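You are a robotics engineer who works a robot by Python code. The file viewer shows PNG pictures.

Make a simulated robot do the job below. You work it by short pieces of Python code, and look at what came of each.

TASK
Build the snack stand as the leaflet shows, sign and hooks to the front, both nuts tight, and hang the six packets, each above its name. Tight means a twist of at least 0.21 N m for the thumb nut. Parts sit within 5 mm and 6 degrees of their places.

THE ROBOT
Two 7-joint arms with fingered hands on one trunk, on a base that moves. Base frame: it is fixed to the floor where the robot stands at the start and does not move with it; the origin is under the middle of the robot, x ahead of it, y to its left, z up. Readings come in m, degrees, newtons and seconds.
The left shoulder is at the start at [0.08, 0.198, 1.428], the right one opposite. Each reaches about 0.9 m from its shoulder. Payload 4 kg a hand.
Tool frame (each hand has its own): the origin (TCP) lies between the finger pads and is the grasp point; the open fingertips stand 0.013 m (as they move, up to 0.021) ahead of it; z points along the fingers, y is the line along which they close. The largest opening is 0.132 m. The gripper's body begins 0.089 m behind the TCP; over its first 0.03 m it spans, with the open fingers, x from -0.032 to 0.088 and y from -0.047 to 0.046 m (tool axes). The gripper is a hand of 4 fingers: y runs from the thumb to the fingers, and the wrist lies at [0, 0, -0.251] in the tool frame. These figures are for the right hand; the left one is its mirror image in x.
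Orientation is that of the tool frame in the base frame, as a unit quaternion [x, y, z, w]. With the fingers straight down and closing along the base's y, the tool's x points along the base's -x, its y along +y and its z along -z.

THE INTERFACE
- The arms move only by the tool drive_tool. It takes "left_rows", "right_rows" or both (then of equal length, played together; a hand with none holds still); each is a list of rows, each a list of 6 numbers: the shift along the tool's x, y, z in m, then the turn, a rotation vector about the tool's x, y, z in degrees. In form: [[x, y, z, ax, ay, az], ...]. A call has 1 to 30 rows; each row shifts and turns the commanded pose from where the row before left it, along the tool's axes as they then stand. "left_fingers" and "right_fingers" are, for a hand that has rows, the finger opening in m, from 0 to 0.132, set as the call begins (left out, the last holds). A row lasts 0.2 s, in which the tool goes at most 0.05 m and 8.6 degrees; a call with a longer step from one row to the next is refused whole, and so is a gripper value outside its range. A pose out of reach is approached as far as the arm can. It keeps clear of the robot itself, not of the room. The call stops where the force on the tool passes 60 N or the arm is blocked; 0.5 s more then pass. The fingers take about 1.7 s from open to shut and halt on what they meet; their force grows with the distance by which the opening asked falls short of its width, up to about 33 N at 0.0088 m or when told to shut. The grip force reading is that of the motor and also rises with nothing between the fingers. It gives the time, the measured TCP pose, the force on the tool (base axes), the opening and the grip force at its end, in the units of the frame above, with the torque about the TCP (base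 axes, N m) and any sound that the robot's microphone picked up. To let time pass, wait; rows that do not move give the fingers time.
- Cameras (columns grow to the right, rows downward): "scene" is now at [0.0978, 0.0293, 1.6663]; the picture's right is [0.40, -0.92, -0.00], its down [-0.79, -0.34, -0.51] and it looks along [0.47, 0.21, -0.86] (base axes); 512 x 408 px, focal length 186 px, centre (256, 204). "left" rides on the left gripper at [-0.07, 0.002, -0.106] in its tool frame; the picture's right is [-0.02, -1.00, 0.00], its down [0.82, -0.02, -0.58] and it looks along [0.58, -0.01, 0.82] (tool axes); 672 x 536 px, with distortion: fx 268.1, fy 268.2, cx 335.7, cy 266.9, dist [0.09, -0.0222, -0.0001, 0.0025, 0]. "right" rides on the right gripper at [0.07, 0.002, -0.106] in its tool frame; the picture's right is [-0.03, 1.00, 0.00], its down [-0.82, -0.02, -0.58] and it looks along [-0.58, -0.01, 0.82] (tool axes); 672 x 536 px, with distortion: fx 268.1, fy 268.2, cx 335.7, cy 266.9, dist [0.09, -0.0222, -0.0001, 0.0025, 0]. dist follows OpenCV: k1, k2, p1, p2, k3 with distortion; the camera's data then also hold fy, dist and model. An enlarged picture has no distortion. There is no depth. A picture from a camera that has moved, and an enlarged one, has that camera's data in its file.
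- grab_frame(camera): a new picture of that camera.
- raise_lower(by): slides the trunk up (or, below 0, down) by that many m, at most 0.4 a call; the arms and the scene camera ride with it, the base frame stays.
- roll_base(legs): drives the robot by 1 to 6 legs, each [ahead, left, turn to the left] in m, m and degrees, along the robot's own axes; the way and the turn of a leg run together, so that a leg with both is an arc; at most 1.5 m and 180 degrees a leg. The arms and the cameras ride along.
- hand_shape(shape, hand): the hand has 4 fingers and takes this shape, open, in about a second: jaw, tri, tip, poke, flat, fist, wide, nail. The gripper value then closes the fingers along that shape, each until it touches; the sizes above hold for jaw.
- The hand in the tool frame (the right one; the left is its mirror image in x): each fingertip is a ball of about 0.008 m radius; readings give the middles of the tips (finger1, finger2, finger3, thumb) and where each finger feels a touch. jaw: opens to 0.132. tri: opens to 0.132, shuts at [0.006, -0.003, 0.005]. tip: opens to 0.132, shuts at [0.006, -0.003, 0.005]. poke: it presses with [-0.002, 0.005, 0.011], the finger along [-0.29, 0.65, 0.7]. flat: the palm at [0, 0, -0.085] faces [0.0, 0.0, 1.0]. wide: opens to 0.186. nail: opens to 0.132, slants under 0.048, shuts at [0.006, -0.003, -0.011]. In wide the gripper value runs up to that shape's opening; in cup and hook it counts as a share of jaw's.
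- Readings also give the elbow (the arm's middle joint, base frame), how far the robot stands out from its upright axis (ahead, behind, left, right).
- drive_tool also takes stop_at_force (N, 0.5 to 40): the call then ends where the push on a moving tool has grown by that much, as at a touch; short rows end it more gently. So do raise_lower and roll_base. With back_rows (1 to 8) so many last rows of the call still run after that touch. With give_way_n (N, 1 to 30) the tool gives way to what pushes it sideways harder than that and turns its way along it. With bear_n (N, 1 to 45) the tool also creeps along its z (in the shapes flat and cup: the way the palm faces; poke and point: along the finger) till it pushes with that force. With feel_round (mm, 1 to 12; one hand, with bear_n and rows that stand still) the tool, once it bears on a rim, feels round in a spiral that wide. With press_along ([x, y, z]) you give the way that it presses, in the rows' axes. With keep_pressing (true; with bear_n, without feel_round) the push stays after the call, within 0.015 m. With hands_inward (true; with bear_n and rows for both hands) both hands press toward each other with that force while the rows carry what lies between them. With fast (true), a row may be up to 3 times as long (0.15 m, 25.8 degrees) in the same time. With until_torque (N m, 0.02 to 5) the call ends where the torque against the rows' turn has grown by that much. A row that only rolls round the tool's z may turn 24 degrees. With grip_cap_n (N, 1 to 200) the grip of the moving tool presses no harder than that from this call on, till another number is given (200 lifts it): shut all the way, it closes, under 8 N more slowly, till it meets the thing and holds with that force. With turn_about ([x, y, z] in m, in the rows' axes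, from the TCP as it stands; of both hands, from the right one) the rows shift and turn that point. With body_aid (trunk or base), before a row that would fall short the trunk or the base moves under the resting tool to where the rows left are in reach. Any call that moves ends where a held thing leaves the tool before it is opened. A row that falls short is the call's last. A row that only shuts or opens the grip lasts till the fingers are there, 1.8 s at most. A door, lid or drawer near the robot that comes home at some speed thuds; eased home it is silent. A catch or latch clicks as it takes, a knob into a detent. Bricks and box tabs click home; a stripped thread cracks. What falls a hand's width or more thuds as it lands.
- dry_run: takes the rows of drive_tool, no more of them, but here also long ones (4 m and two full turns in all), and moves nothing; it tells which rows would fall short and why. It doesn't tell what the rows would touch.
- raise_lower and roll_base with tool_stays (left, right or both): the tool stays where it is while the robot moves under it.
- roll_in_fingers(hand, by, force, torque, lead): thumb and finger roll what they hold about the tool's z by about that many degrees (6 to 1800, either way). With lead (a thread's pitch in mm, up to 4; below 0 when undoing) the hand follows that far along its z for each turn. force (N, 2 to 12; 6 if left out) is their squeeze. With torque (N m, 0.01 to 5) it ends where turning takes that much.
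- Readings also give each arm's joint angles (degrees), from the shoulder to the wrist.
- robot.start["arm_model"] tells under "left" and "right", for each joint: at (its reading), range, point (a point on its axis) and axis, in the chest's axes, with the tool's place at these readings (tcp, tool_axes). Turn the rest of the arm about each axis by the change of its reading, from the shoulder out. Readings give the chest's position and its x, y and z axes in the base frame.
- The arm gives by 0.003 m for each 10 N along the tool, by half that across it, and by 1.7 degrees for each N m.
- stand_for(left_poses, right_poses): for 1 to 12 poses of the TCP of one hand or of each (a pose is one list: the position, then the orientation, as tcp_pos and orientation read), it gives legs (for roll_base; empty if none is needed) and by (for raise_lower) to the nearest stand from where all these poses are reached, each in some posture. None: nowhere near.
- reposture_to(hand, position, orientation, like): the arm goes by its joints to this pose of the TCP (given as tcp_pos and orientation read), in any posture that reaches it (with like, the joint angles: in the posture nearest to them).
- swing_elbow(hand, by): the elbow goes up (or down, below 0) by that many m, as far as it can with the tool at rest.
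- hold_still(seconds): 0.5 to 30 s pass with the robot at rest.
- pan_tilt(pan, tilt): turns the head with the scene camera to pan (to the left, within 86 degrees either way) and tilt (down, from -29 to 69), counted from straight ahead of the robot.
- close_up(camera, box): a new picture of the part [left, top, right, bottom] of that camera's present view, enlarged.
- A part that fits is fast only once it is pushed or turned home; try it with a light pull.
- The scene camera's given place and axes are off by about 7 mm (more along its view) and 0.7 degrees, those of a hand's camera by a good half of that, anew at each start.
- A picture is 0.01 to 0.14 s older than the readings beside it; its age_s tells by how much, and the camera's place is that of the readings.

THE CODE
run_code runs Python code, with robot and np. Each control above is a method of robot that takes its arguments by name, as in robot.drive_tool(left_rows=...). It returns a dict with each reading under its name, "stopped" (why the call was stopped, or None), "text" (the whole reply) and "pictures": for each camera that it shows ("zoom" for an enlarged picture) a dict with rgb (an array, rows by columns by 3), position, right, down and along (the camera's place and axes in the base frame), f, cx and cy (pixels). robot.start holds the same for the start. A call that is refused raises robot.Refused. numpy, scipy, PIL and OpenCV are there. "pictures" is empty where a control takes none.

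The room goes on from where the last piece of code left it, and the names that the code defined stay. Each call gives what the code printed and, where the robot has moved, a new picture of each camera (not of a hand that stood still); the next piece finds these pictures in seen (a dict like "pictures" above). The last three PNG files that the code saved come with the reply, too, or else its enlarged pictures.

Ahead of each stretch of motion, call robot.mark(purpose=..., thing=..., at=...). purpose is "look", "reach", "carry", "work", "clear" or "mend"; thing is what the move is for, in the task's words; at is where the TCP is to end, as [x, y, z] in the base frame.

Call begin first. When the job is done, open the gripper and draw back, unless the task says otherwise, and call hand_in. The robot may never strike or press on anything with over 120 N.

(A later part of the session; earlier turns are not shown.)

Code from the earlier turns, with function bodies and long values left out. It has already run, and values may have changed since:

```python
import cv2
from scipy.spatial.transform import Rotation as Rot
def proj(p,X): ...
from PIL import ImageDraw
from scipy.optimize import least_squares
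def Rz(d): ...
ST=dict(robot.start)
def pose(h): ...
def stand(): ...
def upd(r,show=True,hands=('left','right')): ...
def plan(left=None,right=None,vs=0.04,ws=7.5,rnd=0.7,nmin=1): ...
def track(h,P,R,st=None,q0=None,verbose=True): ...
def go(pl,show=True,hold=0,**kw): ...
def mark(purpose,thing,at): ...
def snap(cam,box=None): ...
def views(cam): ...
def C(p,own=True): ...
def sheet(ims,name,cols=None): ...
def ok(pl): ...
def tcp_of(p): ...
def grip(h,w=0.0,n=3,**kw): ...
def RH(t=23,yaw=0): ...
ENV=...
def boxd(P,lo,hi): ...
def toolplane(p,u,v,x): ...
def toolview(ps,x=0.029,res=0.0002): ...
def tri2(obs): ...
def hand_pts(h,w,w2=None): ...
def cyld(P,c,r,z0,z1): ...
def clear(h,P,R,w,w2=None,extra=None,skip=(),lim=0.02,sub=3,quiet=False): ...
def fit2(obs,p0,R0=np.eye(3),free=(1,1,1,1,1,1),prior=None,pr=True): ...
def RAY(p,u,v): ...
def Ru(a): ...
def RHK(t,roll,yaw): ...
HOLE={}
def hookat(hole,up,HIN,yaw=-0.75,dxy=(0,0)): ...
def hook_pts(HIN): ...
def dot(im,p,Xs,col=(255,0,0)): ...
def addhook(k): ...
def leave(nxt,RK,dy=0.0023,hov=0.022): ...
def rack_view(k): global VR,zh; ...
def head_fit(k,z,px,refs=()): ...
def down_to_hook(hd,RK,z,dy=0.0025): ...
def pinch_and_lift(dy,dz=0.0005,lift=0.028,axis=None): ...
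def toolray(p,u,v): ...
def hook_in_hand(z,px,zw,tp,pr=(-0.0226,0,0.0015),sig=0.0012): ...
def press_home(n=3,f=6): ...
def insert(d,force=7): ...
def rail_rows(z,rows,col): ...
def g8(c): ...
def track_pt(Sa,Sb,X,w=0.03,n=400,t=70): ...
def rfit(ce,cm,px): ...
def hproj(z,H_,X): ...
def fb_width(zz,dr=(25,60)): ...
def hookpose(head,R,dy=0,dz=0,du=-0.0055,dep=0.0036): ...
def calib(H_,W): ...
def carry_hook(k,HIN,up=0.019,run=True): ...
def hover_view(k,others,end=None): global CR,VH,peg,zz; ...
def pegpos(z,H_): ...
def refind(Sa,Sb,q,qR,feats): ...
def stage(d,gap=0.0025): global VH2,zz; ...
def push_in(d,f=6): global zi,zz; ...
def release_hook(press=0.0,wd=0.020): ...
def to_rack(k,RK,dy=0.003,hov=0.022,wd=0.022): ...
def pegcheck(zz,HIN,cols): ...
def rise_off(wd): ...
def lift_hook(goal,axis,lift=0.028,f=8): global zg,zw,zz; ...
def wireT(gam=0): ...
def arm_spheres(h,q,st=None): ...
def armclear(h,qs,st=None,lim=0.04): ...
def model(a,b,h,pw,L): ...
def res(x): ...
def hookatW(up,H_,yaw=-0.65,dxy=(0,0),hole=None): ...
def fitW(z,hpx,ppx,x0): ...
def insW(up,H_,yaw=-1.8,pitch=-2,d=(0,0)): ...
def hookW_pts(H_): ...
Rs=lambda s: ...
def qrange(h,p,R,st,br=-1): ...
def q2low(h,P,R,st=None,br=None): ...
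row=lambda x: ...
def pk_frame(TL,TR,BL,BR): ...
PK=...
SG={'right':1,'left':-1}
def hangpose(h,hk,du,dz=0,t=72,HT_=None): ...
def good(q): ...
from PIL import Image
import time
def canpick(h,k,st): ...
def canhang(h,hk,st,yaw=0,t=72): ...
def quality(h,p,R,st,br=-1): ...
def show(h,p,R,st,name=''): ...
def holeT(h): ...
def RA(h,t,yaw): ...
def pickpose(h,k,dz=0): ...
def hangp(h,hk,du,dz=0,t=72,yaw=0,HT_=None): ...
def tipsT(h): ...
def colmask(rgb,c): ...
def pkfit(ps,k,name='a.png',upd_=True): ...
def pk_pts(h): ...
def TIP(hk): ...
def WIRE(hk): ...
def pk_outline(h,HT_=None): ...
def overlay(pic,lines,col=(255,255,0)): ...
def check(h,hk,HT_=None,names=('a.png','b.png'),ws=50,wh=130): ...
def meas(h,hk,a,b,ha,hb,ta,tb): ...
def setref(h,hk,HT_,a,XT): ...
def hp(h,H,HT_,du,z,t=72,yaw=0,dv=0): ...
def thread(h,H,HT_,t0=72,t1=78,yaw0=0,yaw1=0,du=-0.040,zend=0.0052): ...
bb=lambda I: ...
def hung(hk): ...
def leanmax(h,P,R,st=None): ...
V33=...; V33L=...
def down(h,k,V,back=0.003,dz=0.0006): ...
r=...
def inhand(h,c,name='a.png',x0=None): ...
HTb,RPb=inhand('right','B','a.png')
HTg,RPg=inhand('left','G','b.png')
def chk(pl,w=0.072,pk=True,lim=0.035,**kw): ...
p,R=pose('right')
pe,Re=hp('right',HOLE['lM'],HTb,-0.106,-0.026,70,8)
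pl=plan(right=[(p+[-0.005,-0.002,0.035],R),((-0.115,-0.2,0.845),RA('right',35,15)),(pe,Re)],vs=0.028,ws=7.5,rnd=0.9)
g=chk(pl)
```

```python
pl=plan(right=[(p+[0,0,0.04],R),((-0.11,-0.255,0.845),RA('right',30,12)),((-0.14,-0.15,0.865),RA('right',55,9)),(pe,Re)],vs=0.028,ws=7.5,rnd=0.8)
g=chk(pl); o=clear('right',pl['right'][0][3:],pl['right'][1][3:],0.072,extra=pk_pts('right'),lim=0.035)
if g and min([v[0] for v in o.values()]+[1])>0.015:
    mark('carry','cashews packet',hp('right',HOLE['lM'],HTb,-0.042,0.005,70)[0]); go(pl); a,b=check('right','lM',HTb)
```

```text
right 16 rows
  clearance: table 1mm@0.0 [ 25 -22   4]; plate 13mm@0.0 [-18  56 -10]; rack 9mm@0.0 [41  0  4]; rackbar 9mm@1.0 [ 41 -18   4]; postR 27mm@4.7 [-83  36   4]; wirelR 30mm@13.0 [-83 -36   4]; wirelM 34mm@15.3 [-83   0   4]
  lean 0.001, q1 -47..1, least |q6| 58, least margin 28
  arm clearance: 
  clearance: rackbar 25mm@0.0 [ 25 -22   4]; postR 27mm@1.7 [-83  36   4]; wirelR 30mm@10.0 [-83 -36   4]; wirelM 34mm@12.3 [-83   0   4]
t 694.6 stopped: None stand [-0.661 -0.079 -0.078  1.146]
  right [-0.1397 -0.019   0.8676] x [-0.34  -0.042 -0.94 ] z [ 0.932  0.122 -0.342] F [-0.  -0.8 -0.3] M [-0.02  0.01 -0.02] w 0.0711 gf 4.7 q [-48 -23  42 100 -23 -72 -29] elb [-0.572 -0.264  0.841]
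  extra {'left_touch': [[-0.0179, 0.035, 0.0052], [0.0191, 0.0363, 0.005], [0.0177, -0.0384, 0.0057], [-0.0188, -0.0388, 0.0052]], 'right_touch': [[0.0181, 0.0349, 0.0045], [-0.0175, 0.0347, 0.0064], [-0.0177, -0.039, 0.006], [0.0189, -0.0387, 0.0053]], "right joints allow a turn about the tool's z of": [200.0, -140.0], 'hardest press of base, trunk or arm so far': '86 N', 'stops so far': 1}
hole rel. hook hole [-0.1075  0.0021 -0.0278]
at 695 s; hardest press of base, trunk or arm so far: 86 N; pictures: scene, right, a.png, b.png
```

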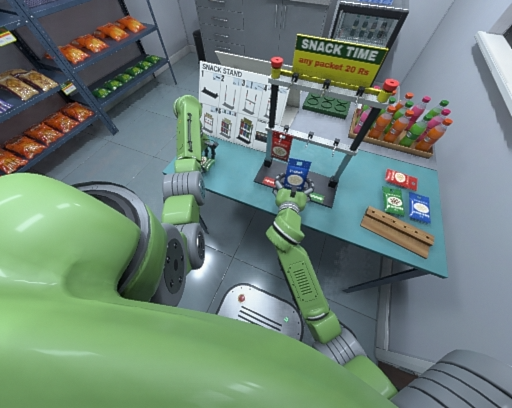

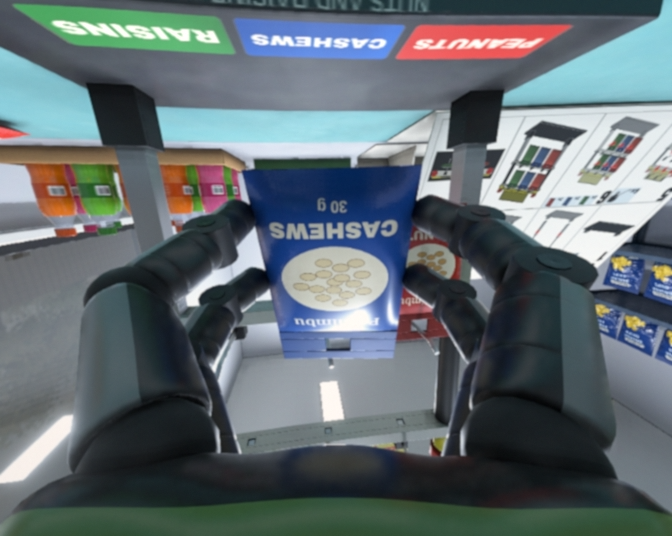

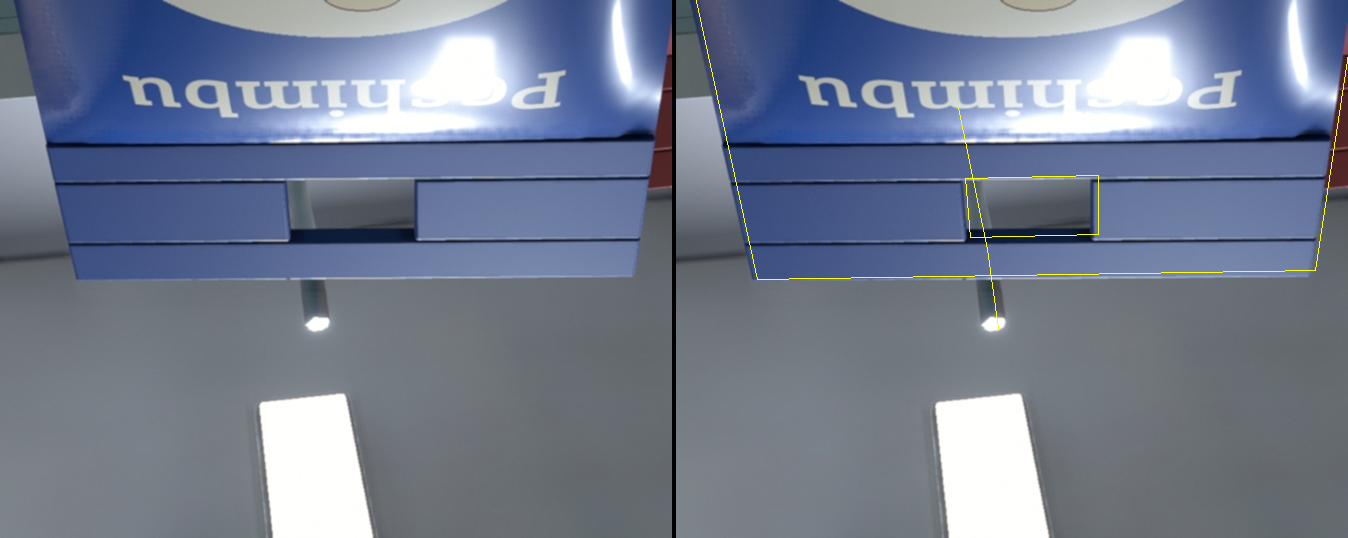

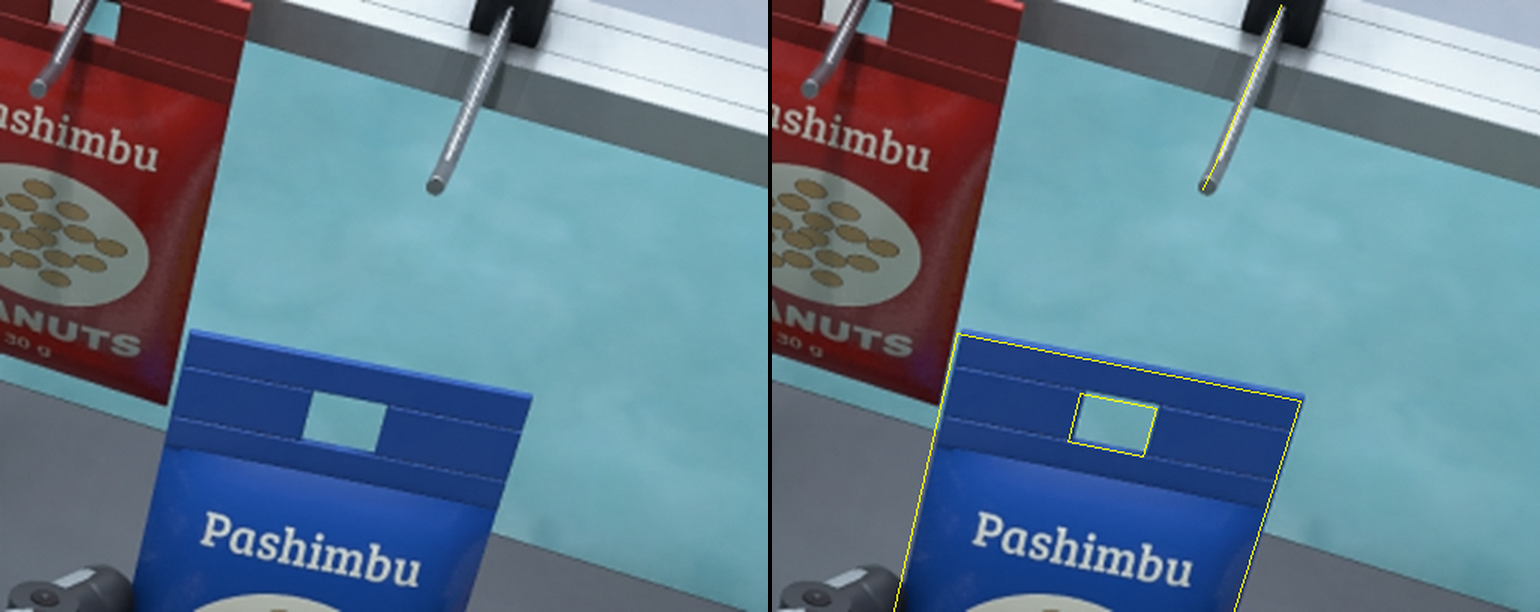

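```python
def hang(h,hk,HT_,H,t0=70,t1=70,yaw0=0,yaw1=0,du=-0.042,ymid=None):
    ym=yaw0 if ymid is None else ymid
    pl=plan(**{h:[hp(h,H,HT_,-0.096,0.008,t0,(yaw0+ym)/2),hp(h,H,HT_,-0.0835,0.0128,t0,ym)]},vs=0.014,rnd=0.6)
    pt=thread(h,H,HT_,t0,t1,ym,yaw1,du); pt[h][0][0],pt[h][1][0]=pl[h][0][-1],pl[h][1][-1]
    if leanmax(h,*pl[h])>0.025 or leanmax(h,*pt[h])>0.025: return
    clear(h,*pt[h],0.072,lim=0.02); clear(h,pt[h][0][-1:],pt[h][1][-1:],0.087,lim=0.02)
    r=go(pl,show=False); p,R=pose(h); e=Rz(0.65)@(p+R@HT_-H); print('before the tip: hole at',np.round(e,4),r['stopped'])
    if r['stopped'] or e[0]>-0.0775 or abs(e[1])>0.004 or abs(e[2]-0.0128)>0.0035: return
    return go(thread(h,H,HT_,t0,t1,ym,yaw1,du),stop_at_force=3)
HTm,XT=meas('right','lM',a,b,(352.5,210),(344,421.5),(317,323),(435,187))
Hh=setref('right','lM',HTm,a,XT); print(Hh-HOLE['lM'],HTm-HTb)
```

```text
hole [-0.1085 -0.0177  0.9341] [0.05 0.05] in tool [-0.0733 -0.002   0.0084] | tip [-0.0758 -0.0201  0.9736] [0.07 0.07] minus model [ 1.4 -0.6 -0.1]
[ 0.0023  0.0002 -0.0003] [-0.001  -0.      0.0022]
at 695 s; hardest press of base, trunk or arm so far: 86 N; pictures: none, as the robot has not moved
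```

```python
r=hang('right','lM',HTm,Hh,70,71,8,0,ymid=4); a,b=check('right','lM',HTm,ws=60,wh=200)
```

```text
lean 0.000, q1 -48..-47, least |q6| 58, least margin 41
  lean 0.000, q1 -47..-44, least |q6| 63, least margin 48
  clearance: pklL 4mm@6.3 [-18  44   5]
  clearance: pklL 4mm@0.0 [-18  52   5]
before the tip: hole at [-0.0802 -0.0017  0.0145] None
t 698.1 stopped: None stand [-0.66  -0.079 -0.078  1.146]
  right [-0.0737 -0.0184  0.8993] x [-0.326  0.004 -0.945] z [ 0.945 -0.01  -0.326] F [ 0.4  0.2 -1. ] M [-0.   -0.02  0.01] w 0.0711 gf 4.5 q [-44  -9  42  88 -25 -78 -26] elb [-0.515 -0.214  0.858]
  extra {'left_touch': [[-0.0188, 0.035, 0.005], [0.0197, 0.0354, 0.0052], [0.0177, -0.038, 0.0042], [-0.0193, -0.0388, 0.0045]], 'right_touch': [[0.0178, 0.0351, 0.0055], [-0.019, 0.035, 0.006], [-0.0182, -0.0386, 0.0055], [0.0194, -0.039, 0.0058]], "right joints allow a turn about the tool's z of": [200.0, -150.0], 'hardest press of base, trunk or arm so far': '86 N', 'stops so far': 1}
hole rel. hook hole [-0.0402 -0.0008  0.0046]
at 698 s; hardest press of base, trunk or arm so far: 86 N; pictures: scene, right, a.png, b.png
```

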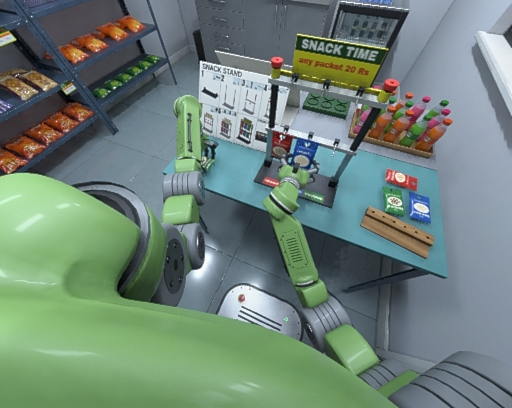

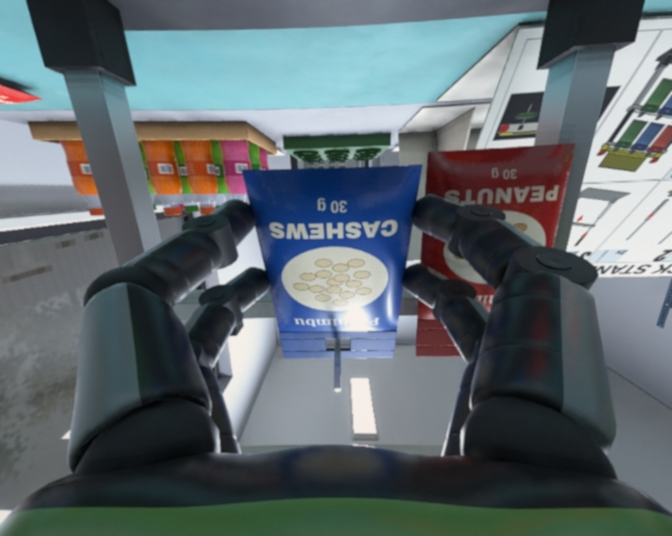

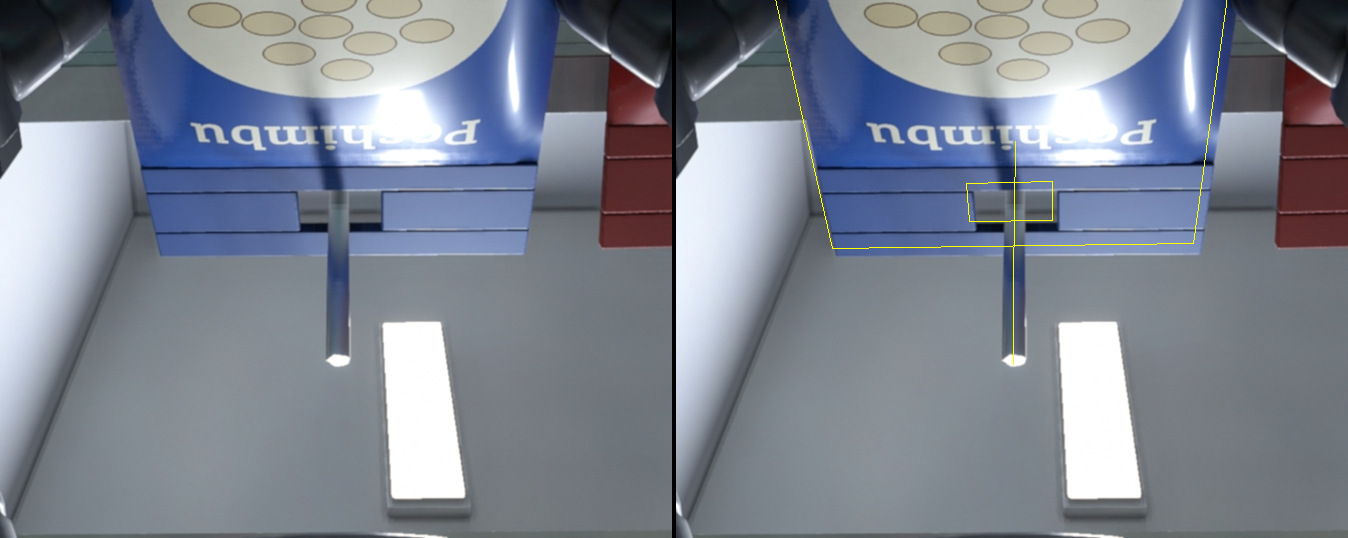

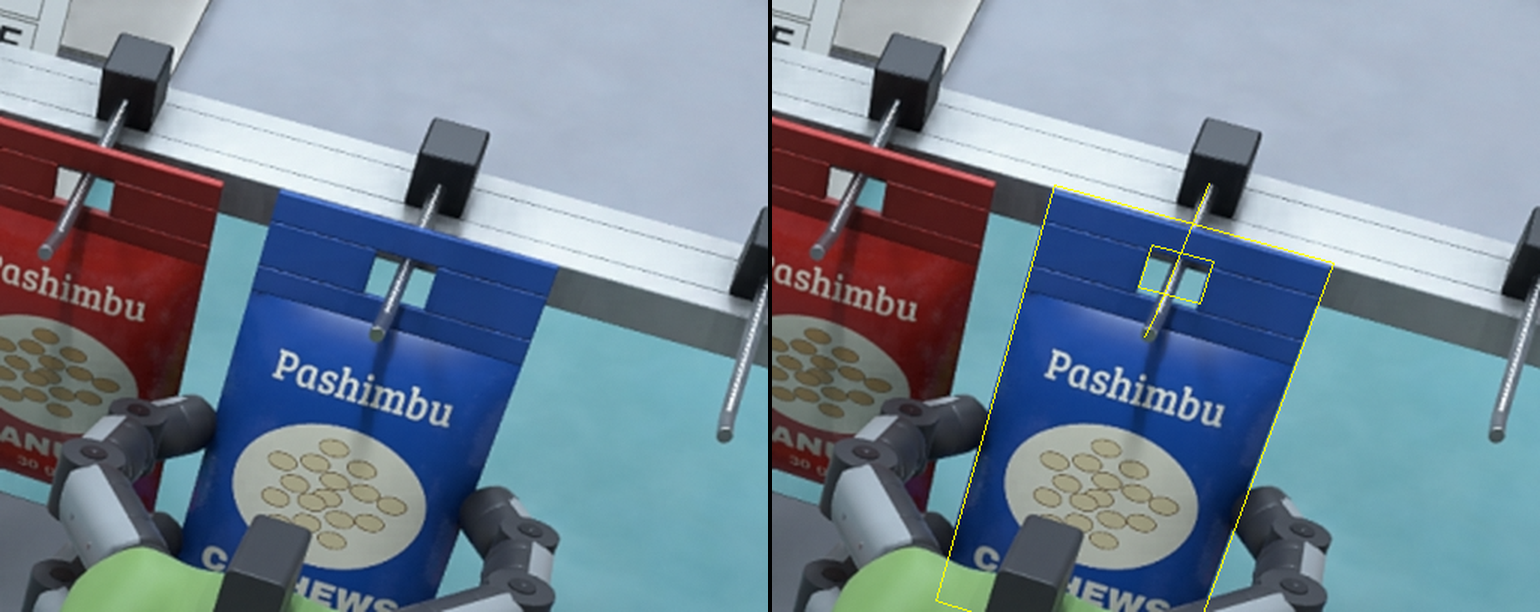

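```python
p,R=pose('right'); mark('clear','cashews packet',p+[-0.04,-0.02,0])
r=grip('right',0.088,n=3); a,b=check('right','lM',HTm,ws=85,wh=330)
```

```text
t 700.0 stopped: None stand [-0.66  -0.079 -0.078  1.146]
  right [-0.0739 -0.0182  0.8993] x [-0.327  0.004 -0.945] z [ 0.945 -0.013 -0.327] F [-0.8 -0.6 -0.5] M [-0.01 -0.01 -0.05] w 0.0871 gf 0.0 q [-44  -9  42  88 -25 -78 -26] elb [-0.515 -0.214  0.858]
  extra {'left_mean force': [-0.12, -0.02, 0.23], 'left_touch': [[-0.0181, 0.0343, 0.0051], [0.0188, 0.0363, 0.0047], [0.0188, -0.0384, 0.0051], [-0.0193, -0.0388, 0.0052]], 'right_mean force': [-0.07, 0.06, -0.01], "right joints allow a turn about the tool's z of": [200.0, -150.0], 'hardest press of base, trunk or arm so far': '86 N', 'stops so far': 1}
hole rel. hook hole [-0.0403 -0.0007  0.0046]
at 700 s; hardest press of base, trunk or arm so far: 86 N; pictures: scene, right, a.png, b.png
```

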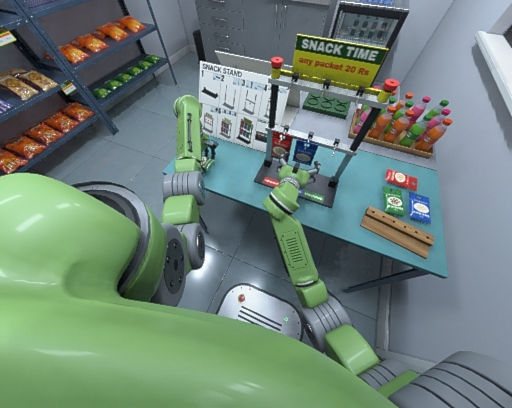

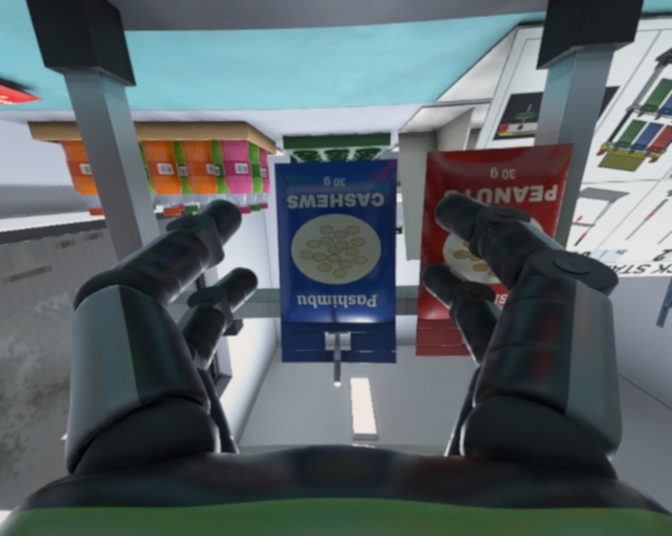

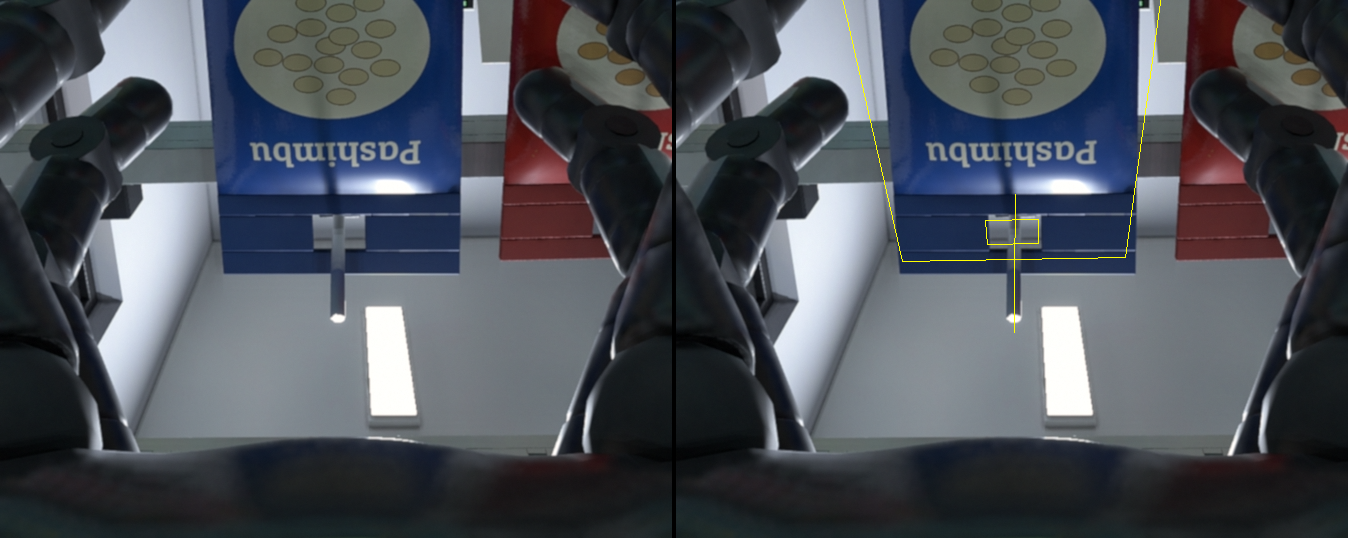

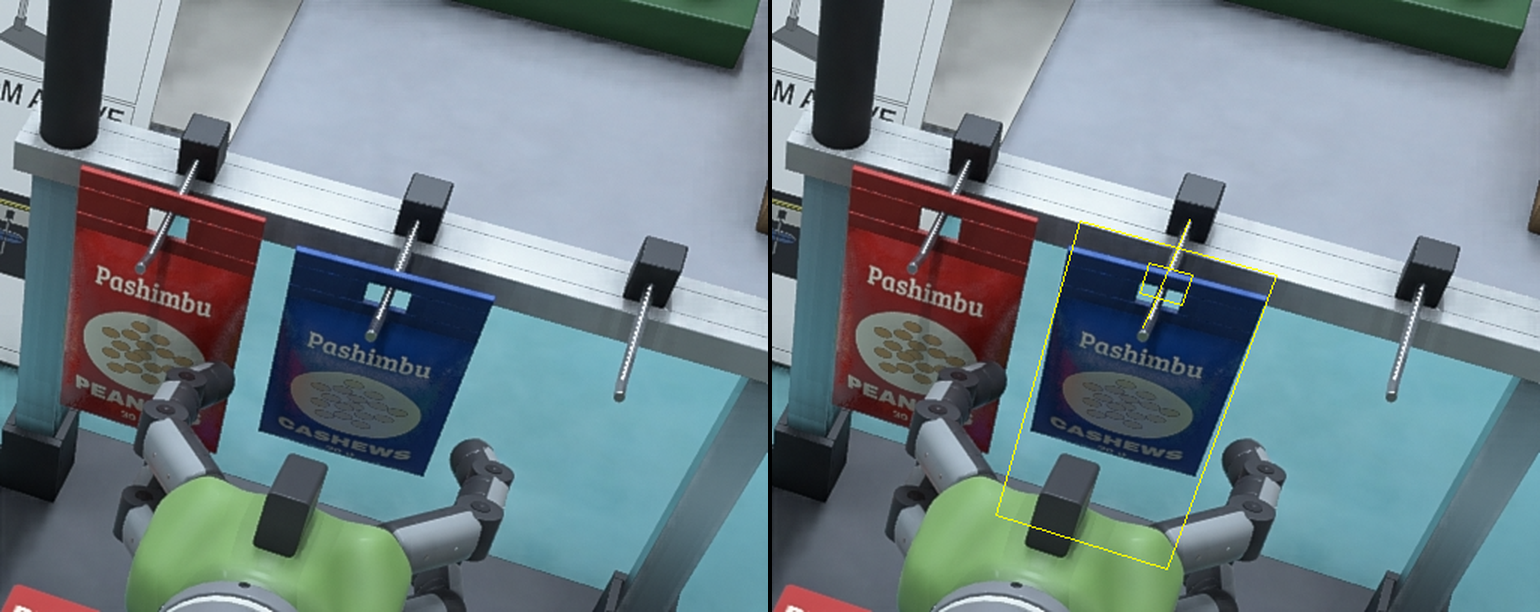

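```python
ims=[]
for i in range(4):
    r=robot.close_up(camera='scene',box=[268,122,338,178]); ims.append(Image.fromarray(r['pictures']['zoom']['rgb'])); print(r.get('clock'),r['text'][:80]); time.sleep(0.17)
sheet(ims,'a.png',2)
```

```text
None 7.29 times; it has an f, cx and cy of its own
None 7.29 times; it has an f, cx and cy of its own
None 7.29 times; it has an f, cx and cy of its own
None 7.29 times; it has an f, cx and cy of its own
at 703 s; hardest press of base, trunk or arm so far: 86 N; pictures: a.png
```

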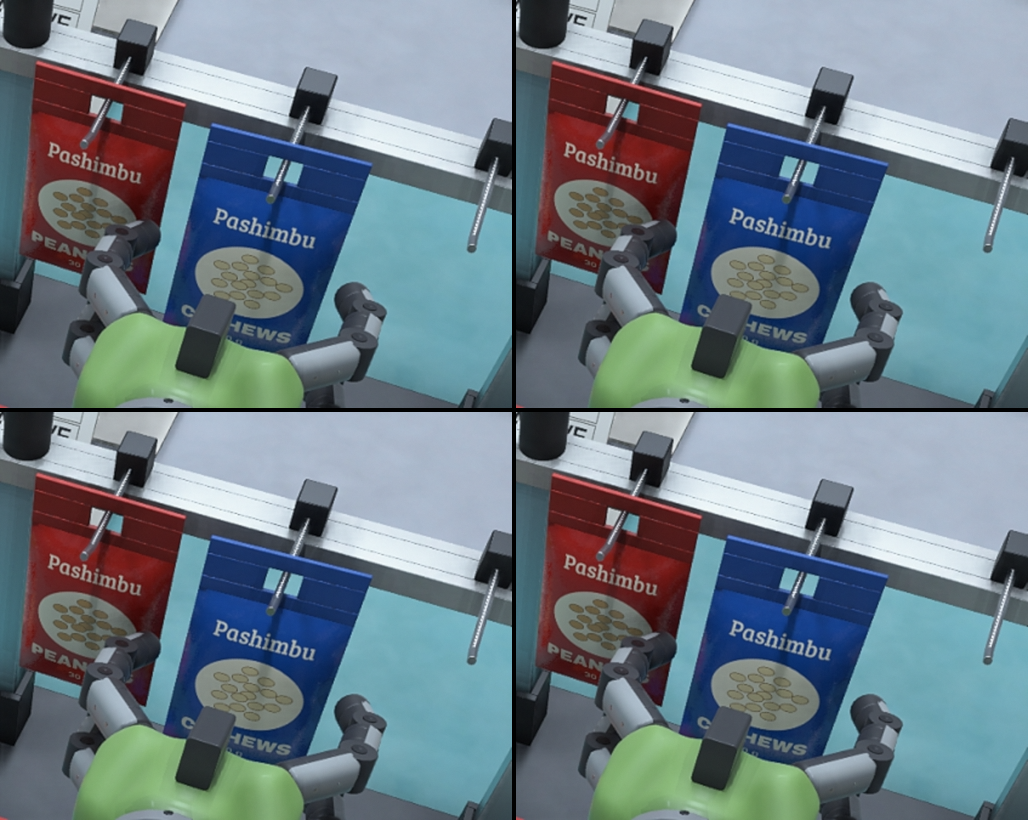

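```python
hung('lM'); ENV['pklM'][0][0]-=0.03
def pickg2(dz,side):
    X_,a_=PK['G2']; R=RA('right',0,a_); return (X_+[0,0,dz]-R@np.array([-0.060,-side,0.0045]),R)   # side: hand's middle to the left of the packet's
p,R=pose('right'); pg,Rg=pickg2(0.03,0.005); print(pg,Rg[:,1])
pl=plan(right=[(p+[-0.04,0,0.003],R),((-0.135,-0.16,0.885),RA('right',50,5)),((-0.09,-0.32,0.85),RA('right',20,7)),(pg+[-0.005,0.002,0.03],Rg),(pg,Rg)],vs=0.035,rnd=0.7)
g=chk(pl,w=0.088,pk=False); print(g); print(np.round(pl['right'][0][:6],3))
```

```text
[ 0.0058 -0.4083  0.795 ] [-0.1298  0.9915  0.    ]
right 16 rows
  clearance: pklL 4mm@0.0 [-18  52   5]; pklM 3mm@1.3 [-18  52   5]; rackbar 32mm@16.0 [18 52  5]; table 31mm@16.0 [18 52  5]
  lean 0.005, q1 -46..12, least |q6| 65, least margin 24
  arm clearance: 
True
[[-0.074 -0.018  0.899]
 [-0.091 -0.021  0.9  ]
 [-0.112 -0.036  0.9  ]
 [-0.121 -0.067  0.896]
 [-0.126 -0.101  0.892]
 [-0.131 -0.135  0.888]]
at 703 s; hardest press of base, trunk or arm so far: 86 N; pictures: scene
```

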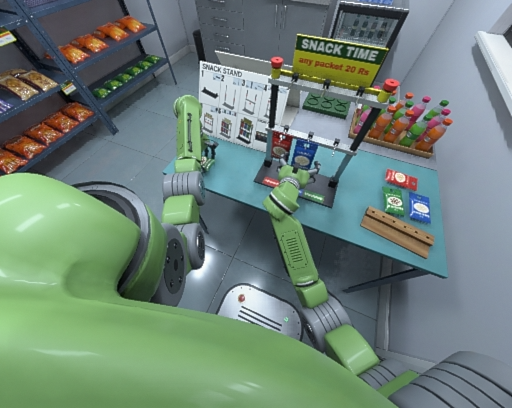

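```python
mark('reach','raisins packet',pickg2(0,0.01)[0]); go(pl)
V34=views('right'); pkfit(V34,'G2','a.png'); pkfit(V34,'B2','b.png')
pt,Rt=tcp_of(V34[0]); print(pt,pose('right')[0]); print(ST['right_fingertips'])
def edge_y(k,sg,x):
    X_,a_=PK[k]; d=np.array([np.cos(np.radians(a_)),np.sin(np.radians(a_)),0]); e=X_+sg*0.037*np.array([-d[1],d[0],0]); e=Rt.T@(e-pt); d=Rt.T@d; return (e+d*(x-e[0])/d[0])[1]
for x in(0.018,-0.018): print(x,'G2 left/right',np.round([edge_y('G2',1,x),edge_y('G2',-1,x)],4),'B2 left',round(edge_y('B2',1,x),4))
```

```text
t 707.2 stopped: None stand [-0.659 -0.081 -0.078  1.145]
  right [ 0.0054 -0.4091  0.797 ] x [-0.991 -0.134 -0.004] z [ 0.004 -0.002 -1.   ] F [ 0.   0.2 -1.4] M [-0.   -0.01  0.02] w 0.0871 gf 0.0 q [  12   46   30   24   44 -126  -66] elb [-0.297 -0.343  1.025]
  extra {'left_touch': [[-0.0174, 0.0353, 0.0053], [0.0187, 0.036, 0.0046], [0.0177, -0.0377, 0.0049], [-0.0192, -0.039, 0.005]], "right joints allow a turn about the tool's z of": [240.0, -110.0], 'hardest press of base, trunk or arm so far': '86 N', 'stops so far': 1}
G2 hole [ 0.0655 -0.4059  0.7605] heading 7.5 score 0.64 change mm [-0.5 -0.5  0. ]
B2 hole [ 0.0733 -0.5094  0.7605] heading -0.5 score 0.45 change mm [-0.5  0.3  0. ]
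[ 0.0057 -0.4087  0.7955] [ 0.0054 -0.4091  0.797 ]
[[0.0187, 0.052, 0.0052], [-0.0182, 0.0518, 0.0046], [-0.0178, -0.0522, 0.0048], [0.0195, -0.0516, 0.0044]]
0.018 G2 left/right [ 0.032 -0.042] B2 left -0.0612
-0.018 G2 left/right [ 0.0319 -0.0421] B2 left -0.0663
at 707 s; hardest press of base, trunk or arm so far: 86 N; pictures: scene, right, a.png, b.png
```

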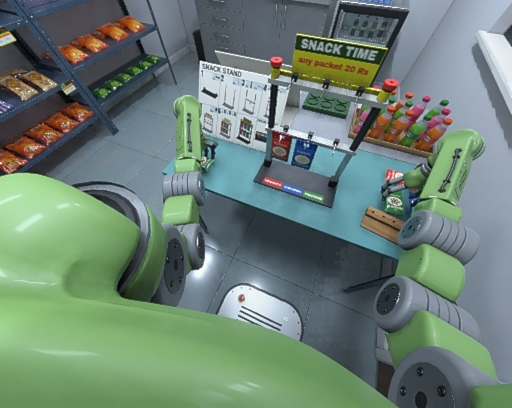

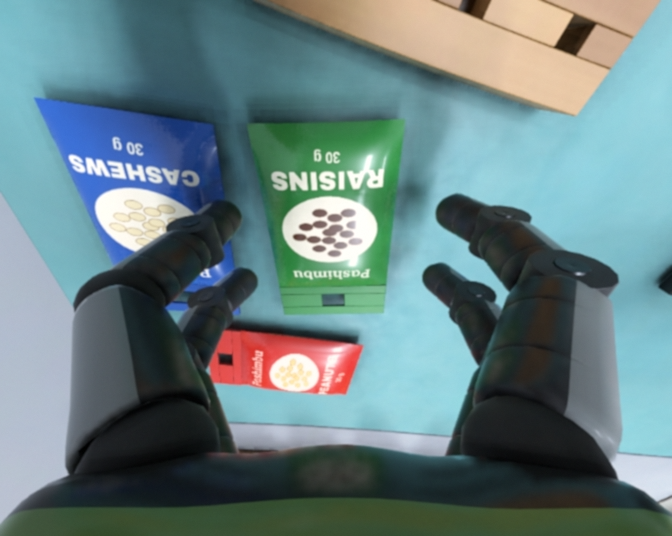

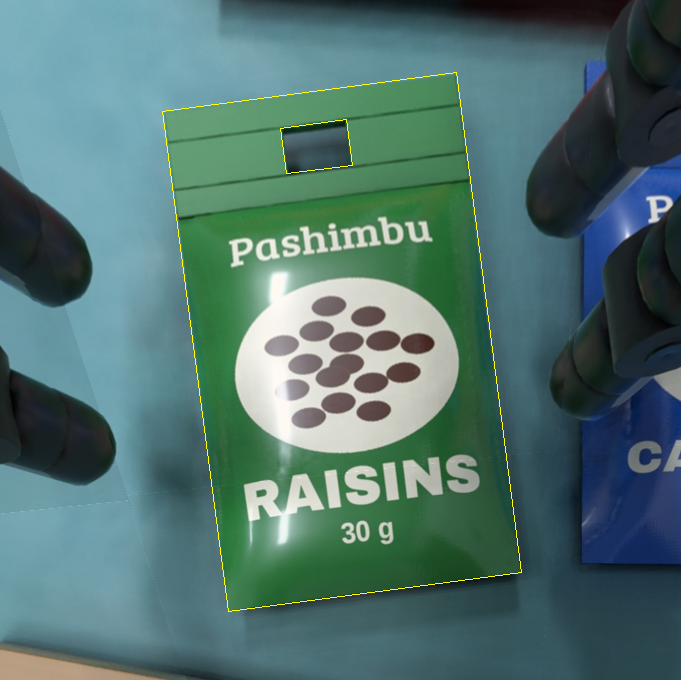

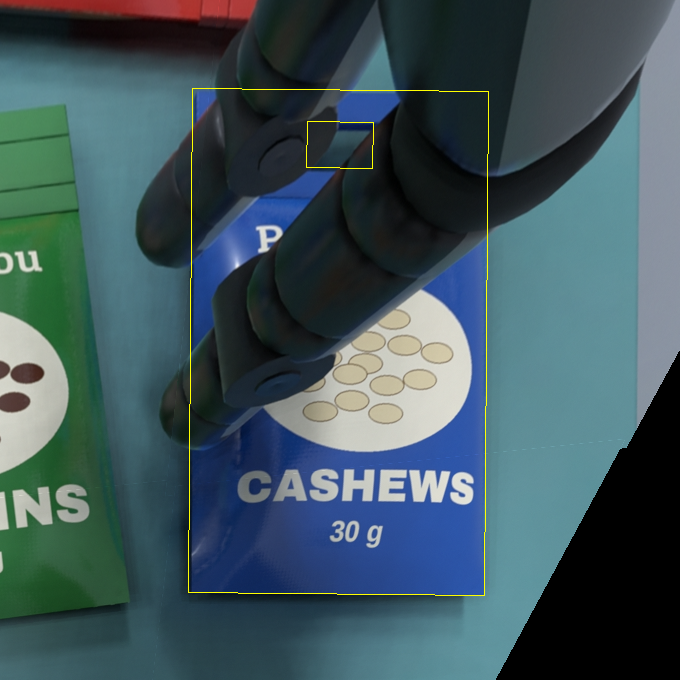

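```python
p,R=pose('right'); Rg=pickg2(0,0)[1]; y=Rg[:,1]; z0=0.5*(p[2]+pt[2])
W=[p]+[p+y*s+[0,0,z-z0] for s,z in((0.0003,0.787),(0.0005,0.778),(0.001,0.7738),(0.0045,0.7695),(0.008,0.7658))]
r=go({'right':(np.array(W),np.array([R]+[Rg]*5))},stop_at_force=3)
if not r['stopped'] and abs(pose('right')[0][2]-0.7655)<0.0028:
    r=grip('right',0.0,n=5,grip_cap_n=5); HTg2,RPg2=inhand('right','G','a.png',x0=np.array([-0.06,-0.002,0.0055]))
```

```text
t 709.4 stopped: stopped in row 5 (right hand): the force on the tool changed by as much as was asked; the commanded pose now lies on the row's line, as far along as the tool got stand [-0.659 -0.081 -0.078  1.145]
  right [ 0.0051 -0.4     0.7638] x [-0.992 -0.126 -0.002] z [ 0.002 -0.    -1.   ] F [-0.1  0.2  1.5] M [0.02 0.06 0.04] w 0.087 gf 0.0 q [  12   45   27   26   41 -121  -68] elb [-0.301 -0.337  1.009]
  extra {'left_touch': [[-0.0177, 0.0355, 0.005], [0.019, 0.0357, 0.005], [0.0181, -0.0381, 0.0053], [-0.0192, -0.0385, 0.0059]], 'right_touch': [[0.0203, 0.0552, 0.0142], [-0.0173, 0.055, 0.0144], None, None], "right joints allow a turn about the tool's z of": [240.0, -110.0], 'hardest press of base, trunk or arm so far': '86 N', 'stops so far': 1, 'stopped in row 5 (right hand)': "the force on the tool changed by as much as was asked; the commanded pose now lies on the row's line, as far along as the tool got"}
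at 709 s; hardest press of base, trunk or arm so far: 86 N; pictures: scene, right
```

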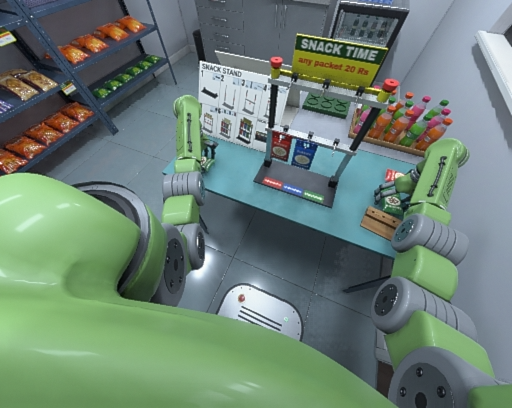

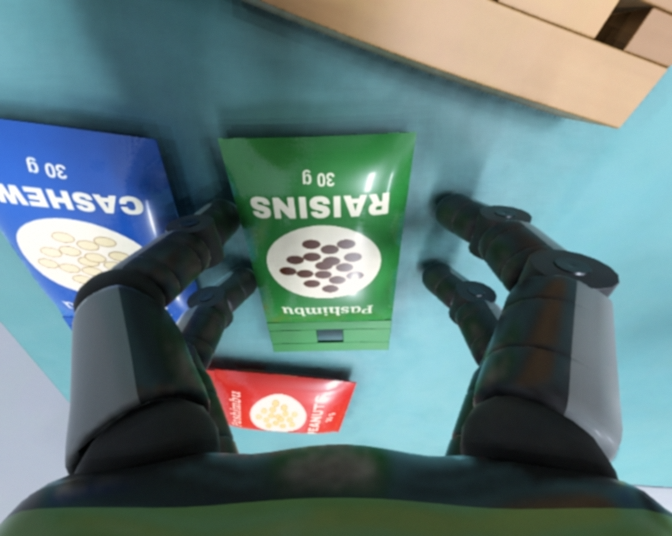

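```python
r=upd(robot.drive_tool(right_rows=[[0,0,-0.001,0,0,0]]+[[0]*6]*4,right_fingers=0,grip_cap_n=5),hands=('right',))
HTg2,RPg2=inhand('right','G','a.png',x0=np.array([-0.06,-0.002,0.0045]))
p,R=pose('right'); pe,Re=hp('right',HOLE['uR'],HTg2,-0.106,-0.027,74,0)
pl=plan(right=[(p+[0,0.002,0.04],R),((-0.11,-0.30,0.89),RA('right',35,4)),((-0.145,-0.17,0.99),RA('right',62,1)),(pe,Re)],vs=0.033,ws=7.5,rnd=0.8)
g=chk(pl); print(g)
for t in(74,84,88): show('right',*hp('right',HOLE['uR'],HTg2,-0.04,0.005,t),stand(),str(t))
```

```text
t 710.9 stopped: None stand [-0.659 -0.081 -0.078  1.145]
  right [ 0.0055 -0.4001  0.7652] x [-0.992 -0.126 -0.002] z [ 0.002 -0.    -1.   ] F [-0.2 -0.4  1.1] M [ 0.03  0.   -0.02] w 0.0703 gf 4.6 q [  12   45   28   26   42 -121  -68] elb [-0.302 -0.336  1.008]
  extra {'left_mean force': [-0.22, -0.17, 0.11], 'left_touch': [[-0.018, 0.0351, 0.0054], [0.0188, 0.0365, 0.0055], [0.0176, -0.0382, 0.0055], [-0.0188, -0.0395, 0.0049]], 'right_mean force': [-0.33, 0.05, 0.47], 'right_touch': [[0.0179, 0.0363, 0.0052], [-0.0175, 0.0371, 0.0057], [-0.0177, -0.0383, 0.0052], [0.0187, -0.0382, 0.0047]], "right joints allow a turn about the tool's z of": [240.0, -110.0], 'hardest press of base, trunk or arm so far': '86 N', 'stops so far': 1}
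right hole in tool [-0.0611  0.0004  0.0055] rot [ 0.1  0.8 -1.2] n 62 med res 0.22 px
right 16 rows
  clearance: table 0mm@0.0 [25 22  4]; rack 14mm@0.0 [41 36  4]; rackbar 12mm@1.0 [41 36  4]; wireuR 26mm@16.0 [-83   0   4]
  lean 0.009, q1 -40..12, least |q6| 82, least margin 25
  arm clearance: 
True
74 [40.828, -32.278, 0.0, 82.131, -26.59] [ -32    2   44  106   -1 -100  -45] GOOD
84 [40.677, -32.096, 0.0, 63.249, -32.865] [-32  -4  42 106 -14 -79 -48] GOOD
88 [42.836, -31.814, 0.0, 55.611, -35.492] [-32  -7  44 104 -19 -70 -48] GOOD
at 711 s; hardest press of base, trunk or arm so far: 86 N; pictures: scene, right, a.png
```

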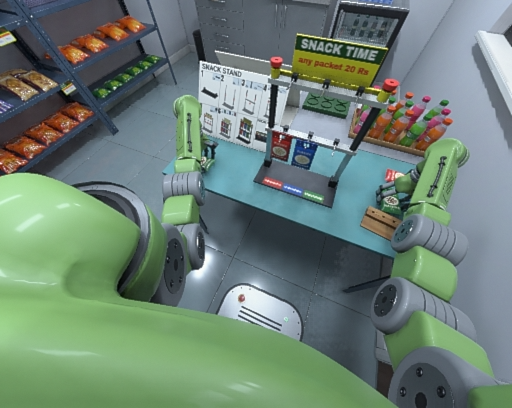

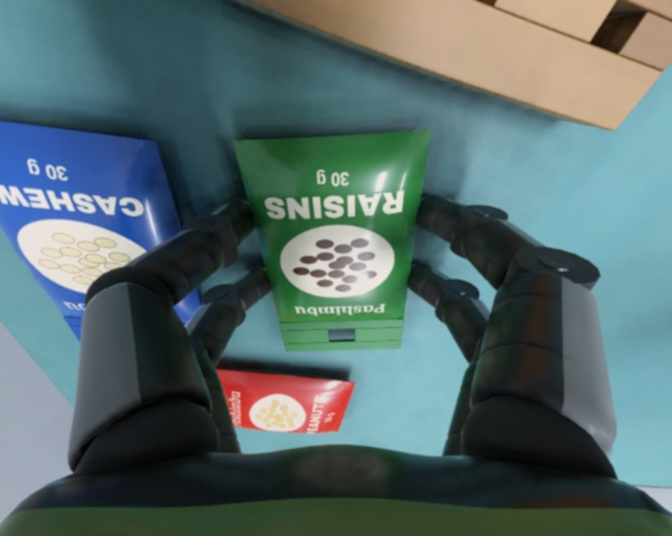

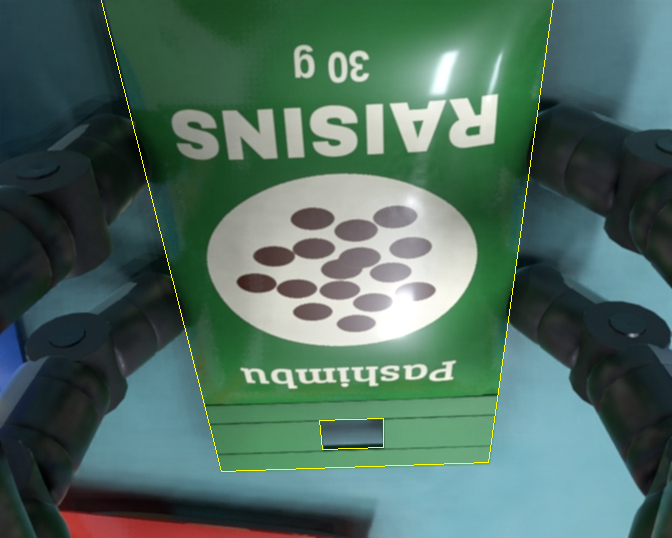

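```python
HTcur={}
_pk0=pk_pts
def pk_pts(h):
    S=_pk0(h).copy(); S[:,:3]+=HTcur.get(h,holeT(h))-holeT(h); return S
HTcur['right']=HTg2; HTcur['left']=HTg
pl=plan(right=[(p+[0.002,0.002,0.055],R),((-0.11,-0.30,0.90),RA('right',35,4)),((-0.145,-0.17,0.995),RA('right',62,1)),(pe,Re)],vs=0.033,ws=7.5,rnd=0.6)
g=chk(pl); o=clear('right',pl['right'][0][2:],pl['right'][1][2:],0.072,extra=pk_pts('right'),lim=0.035); print(np.round(pl['right'][0][:4],3))
if g and min([v[0] for v in o.values()]+[1])>0.015:
    mark('carry','raisins packet',hp('right',HOLE['uR'],HTg2,-0.040,0.005,87)[0]); go(pl); a,b=check('right','uR',HTg2,ws=60)
```

```text
right 16 rows
  clearance: table -1mm@0.0 [34 22  5]; rack 5mm@0.0 [50 36  5]; rackbar 4mm@0.0 [50 36  5]; wireuR 32mm@16.0 [-74   0   5]
  lean 0.008, q1 -40..12, least |q6| 82, least margin 26
  arm clearance: 
  clearance: rackbar 30mm@0.0 [34 22  5]; wireuR 32mm@14.0 [-74   0   5]
[[ 0.005 -0.4    0.765]
 [ 0.006 -0.399  0.783]
 [ 0.003 -0.395  0.812]
 [-0.011 -0.382  0.832]]
t 715.2 stopped: None stand [-0.661 -0.08  -0.078  1.142]
  right [-0.1321 -0.1084  1.0417] x [-0.277  0.001 -0.961] z [ 0.961 -0.009 -0.277] F [0.1 0.6 0. ] M [-0.02 -0.01  0.02] w 0.0701 gf 4.9 q [-40 -25  64 106 -11 -94 -40] elb [-0.533 -0.24   0.884]
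  extra {'left_touch': [[-0.0179, 0.035, 0.0054], [0.0188, 0.0362, 0.0046], [0.0179, -0.0384, 0.0052], [-0.0192, -0.039, 0.005]], 'right_touch': [[0.0185, 0.0366, 0.0044], [-0.0187, 0.0369, 0.0046], [-0.0181, -0.0371, 0.0053], [0.0194, -0.0379, 0.0056]], "right joints allow a turn about the tool's z of": [210.0, -130.0], 'hardest press of base, trunk or arm so far': '86 N', 'stops so far': 1}
hole rel. hook hole [-0.1076 -0.0008 -0.0264]
at 715 s; hardest press of base, trunk or arm so far: 86 N; pictures: scene, right, a.png, b.png
```

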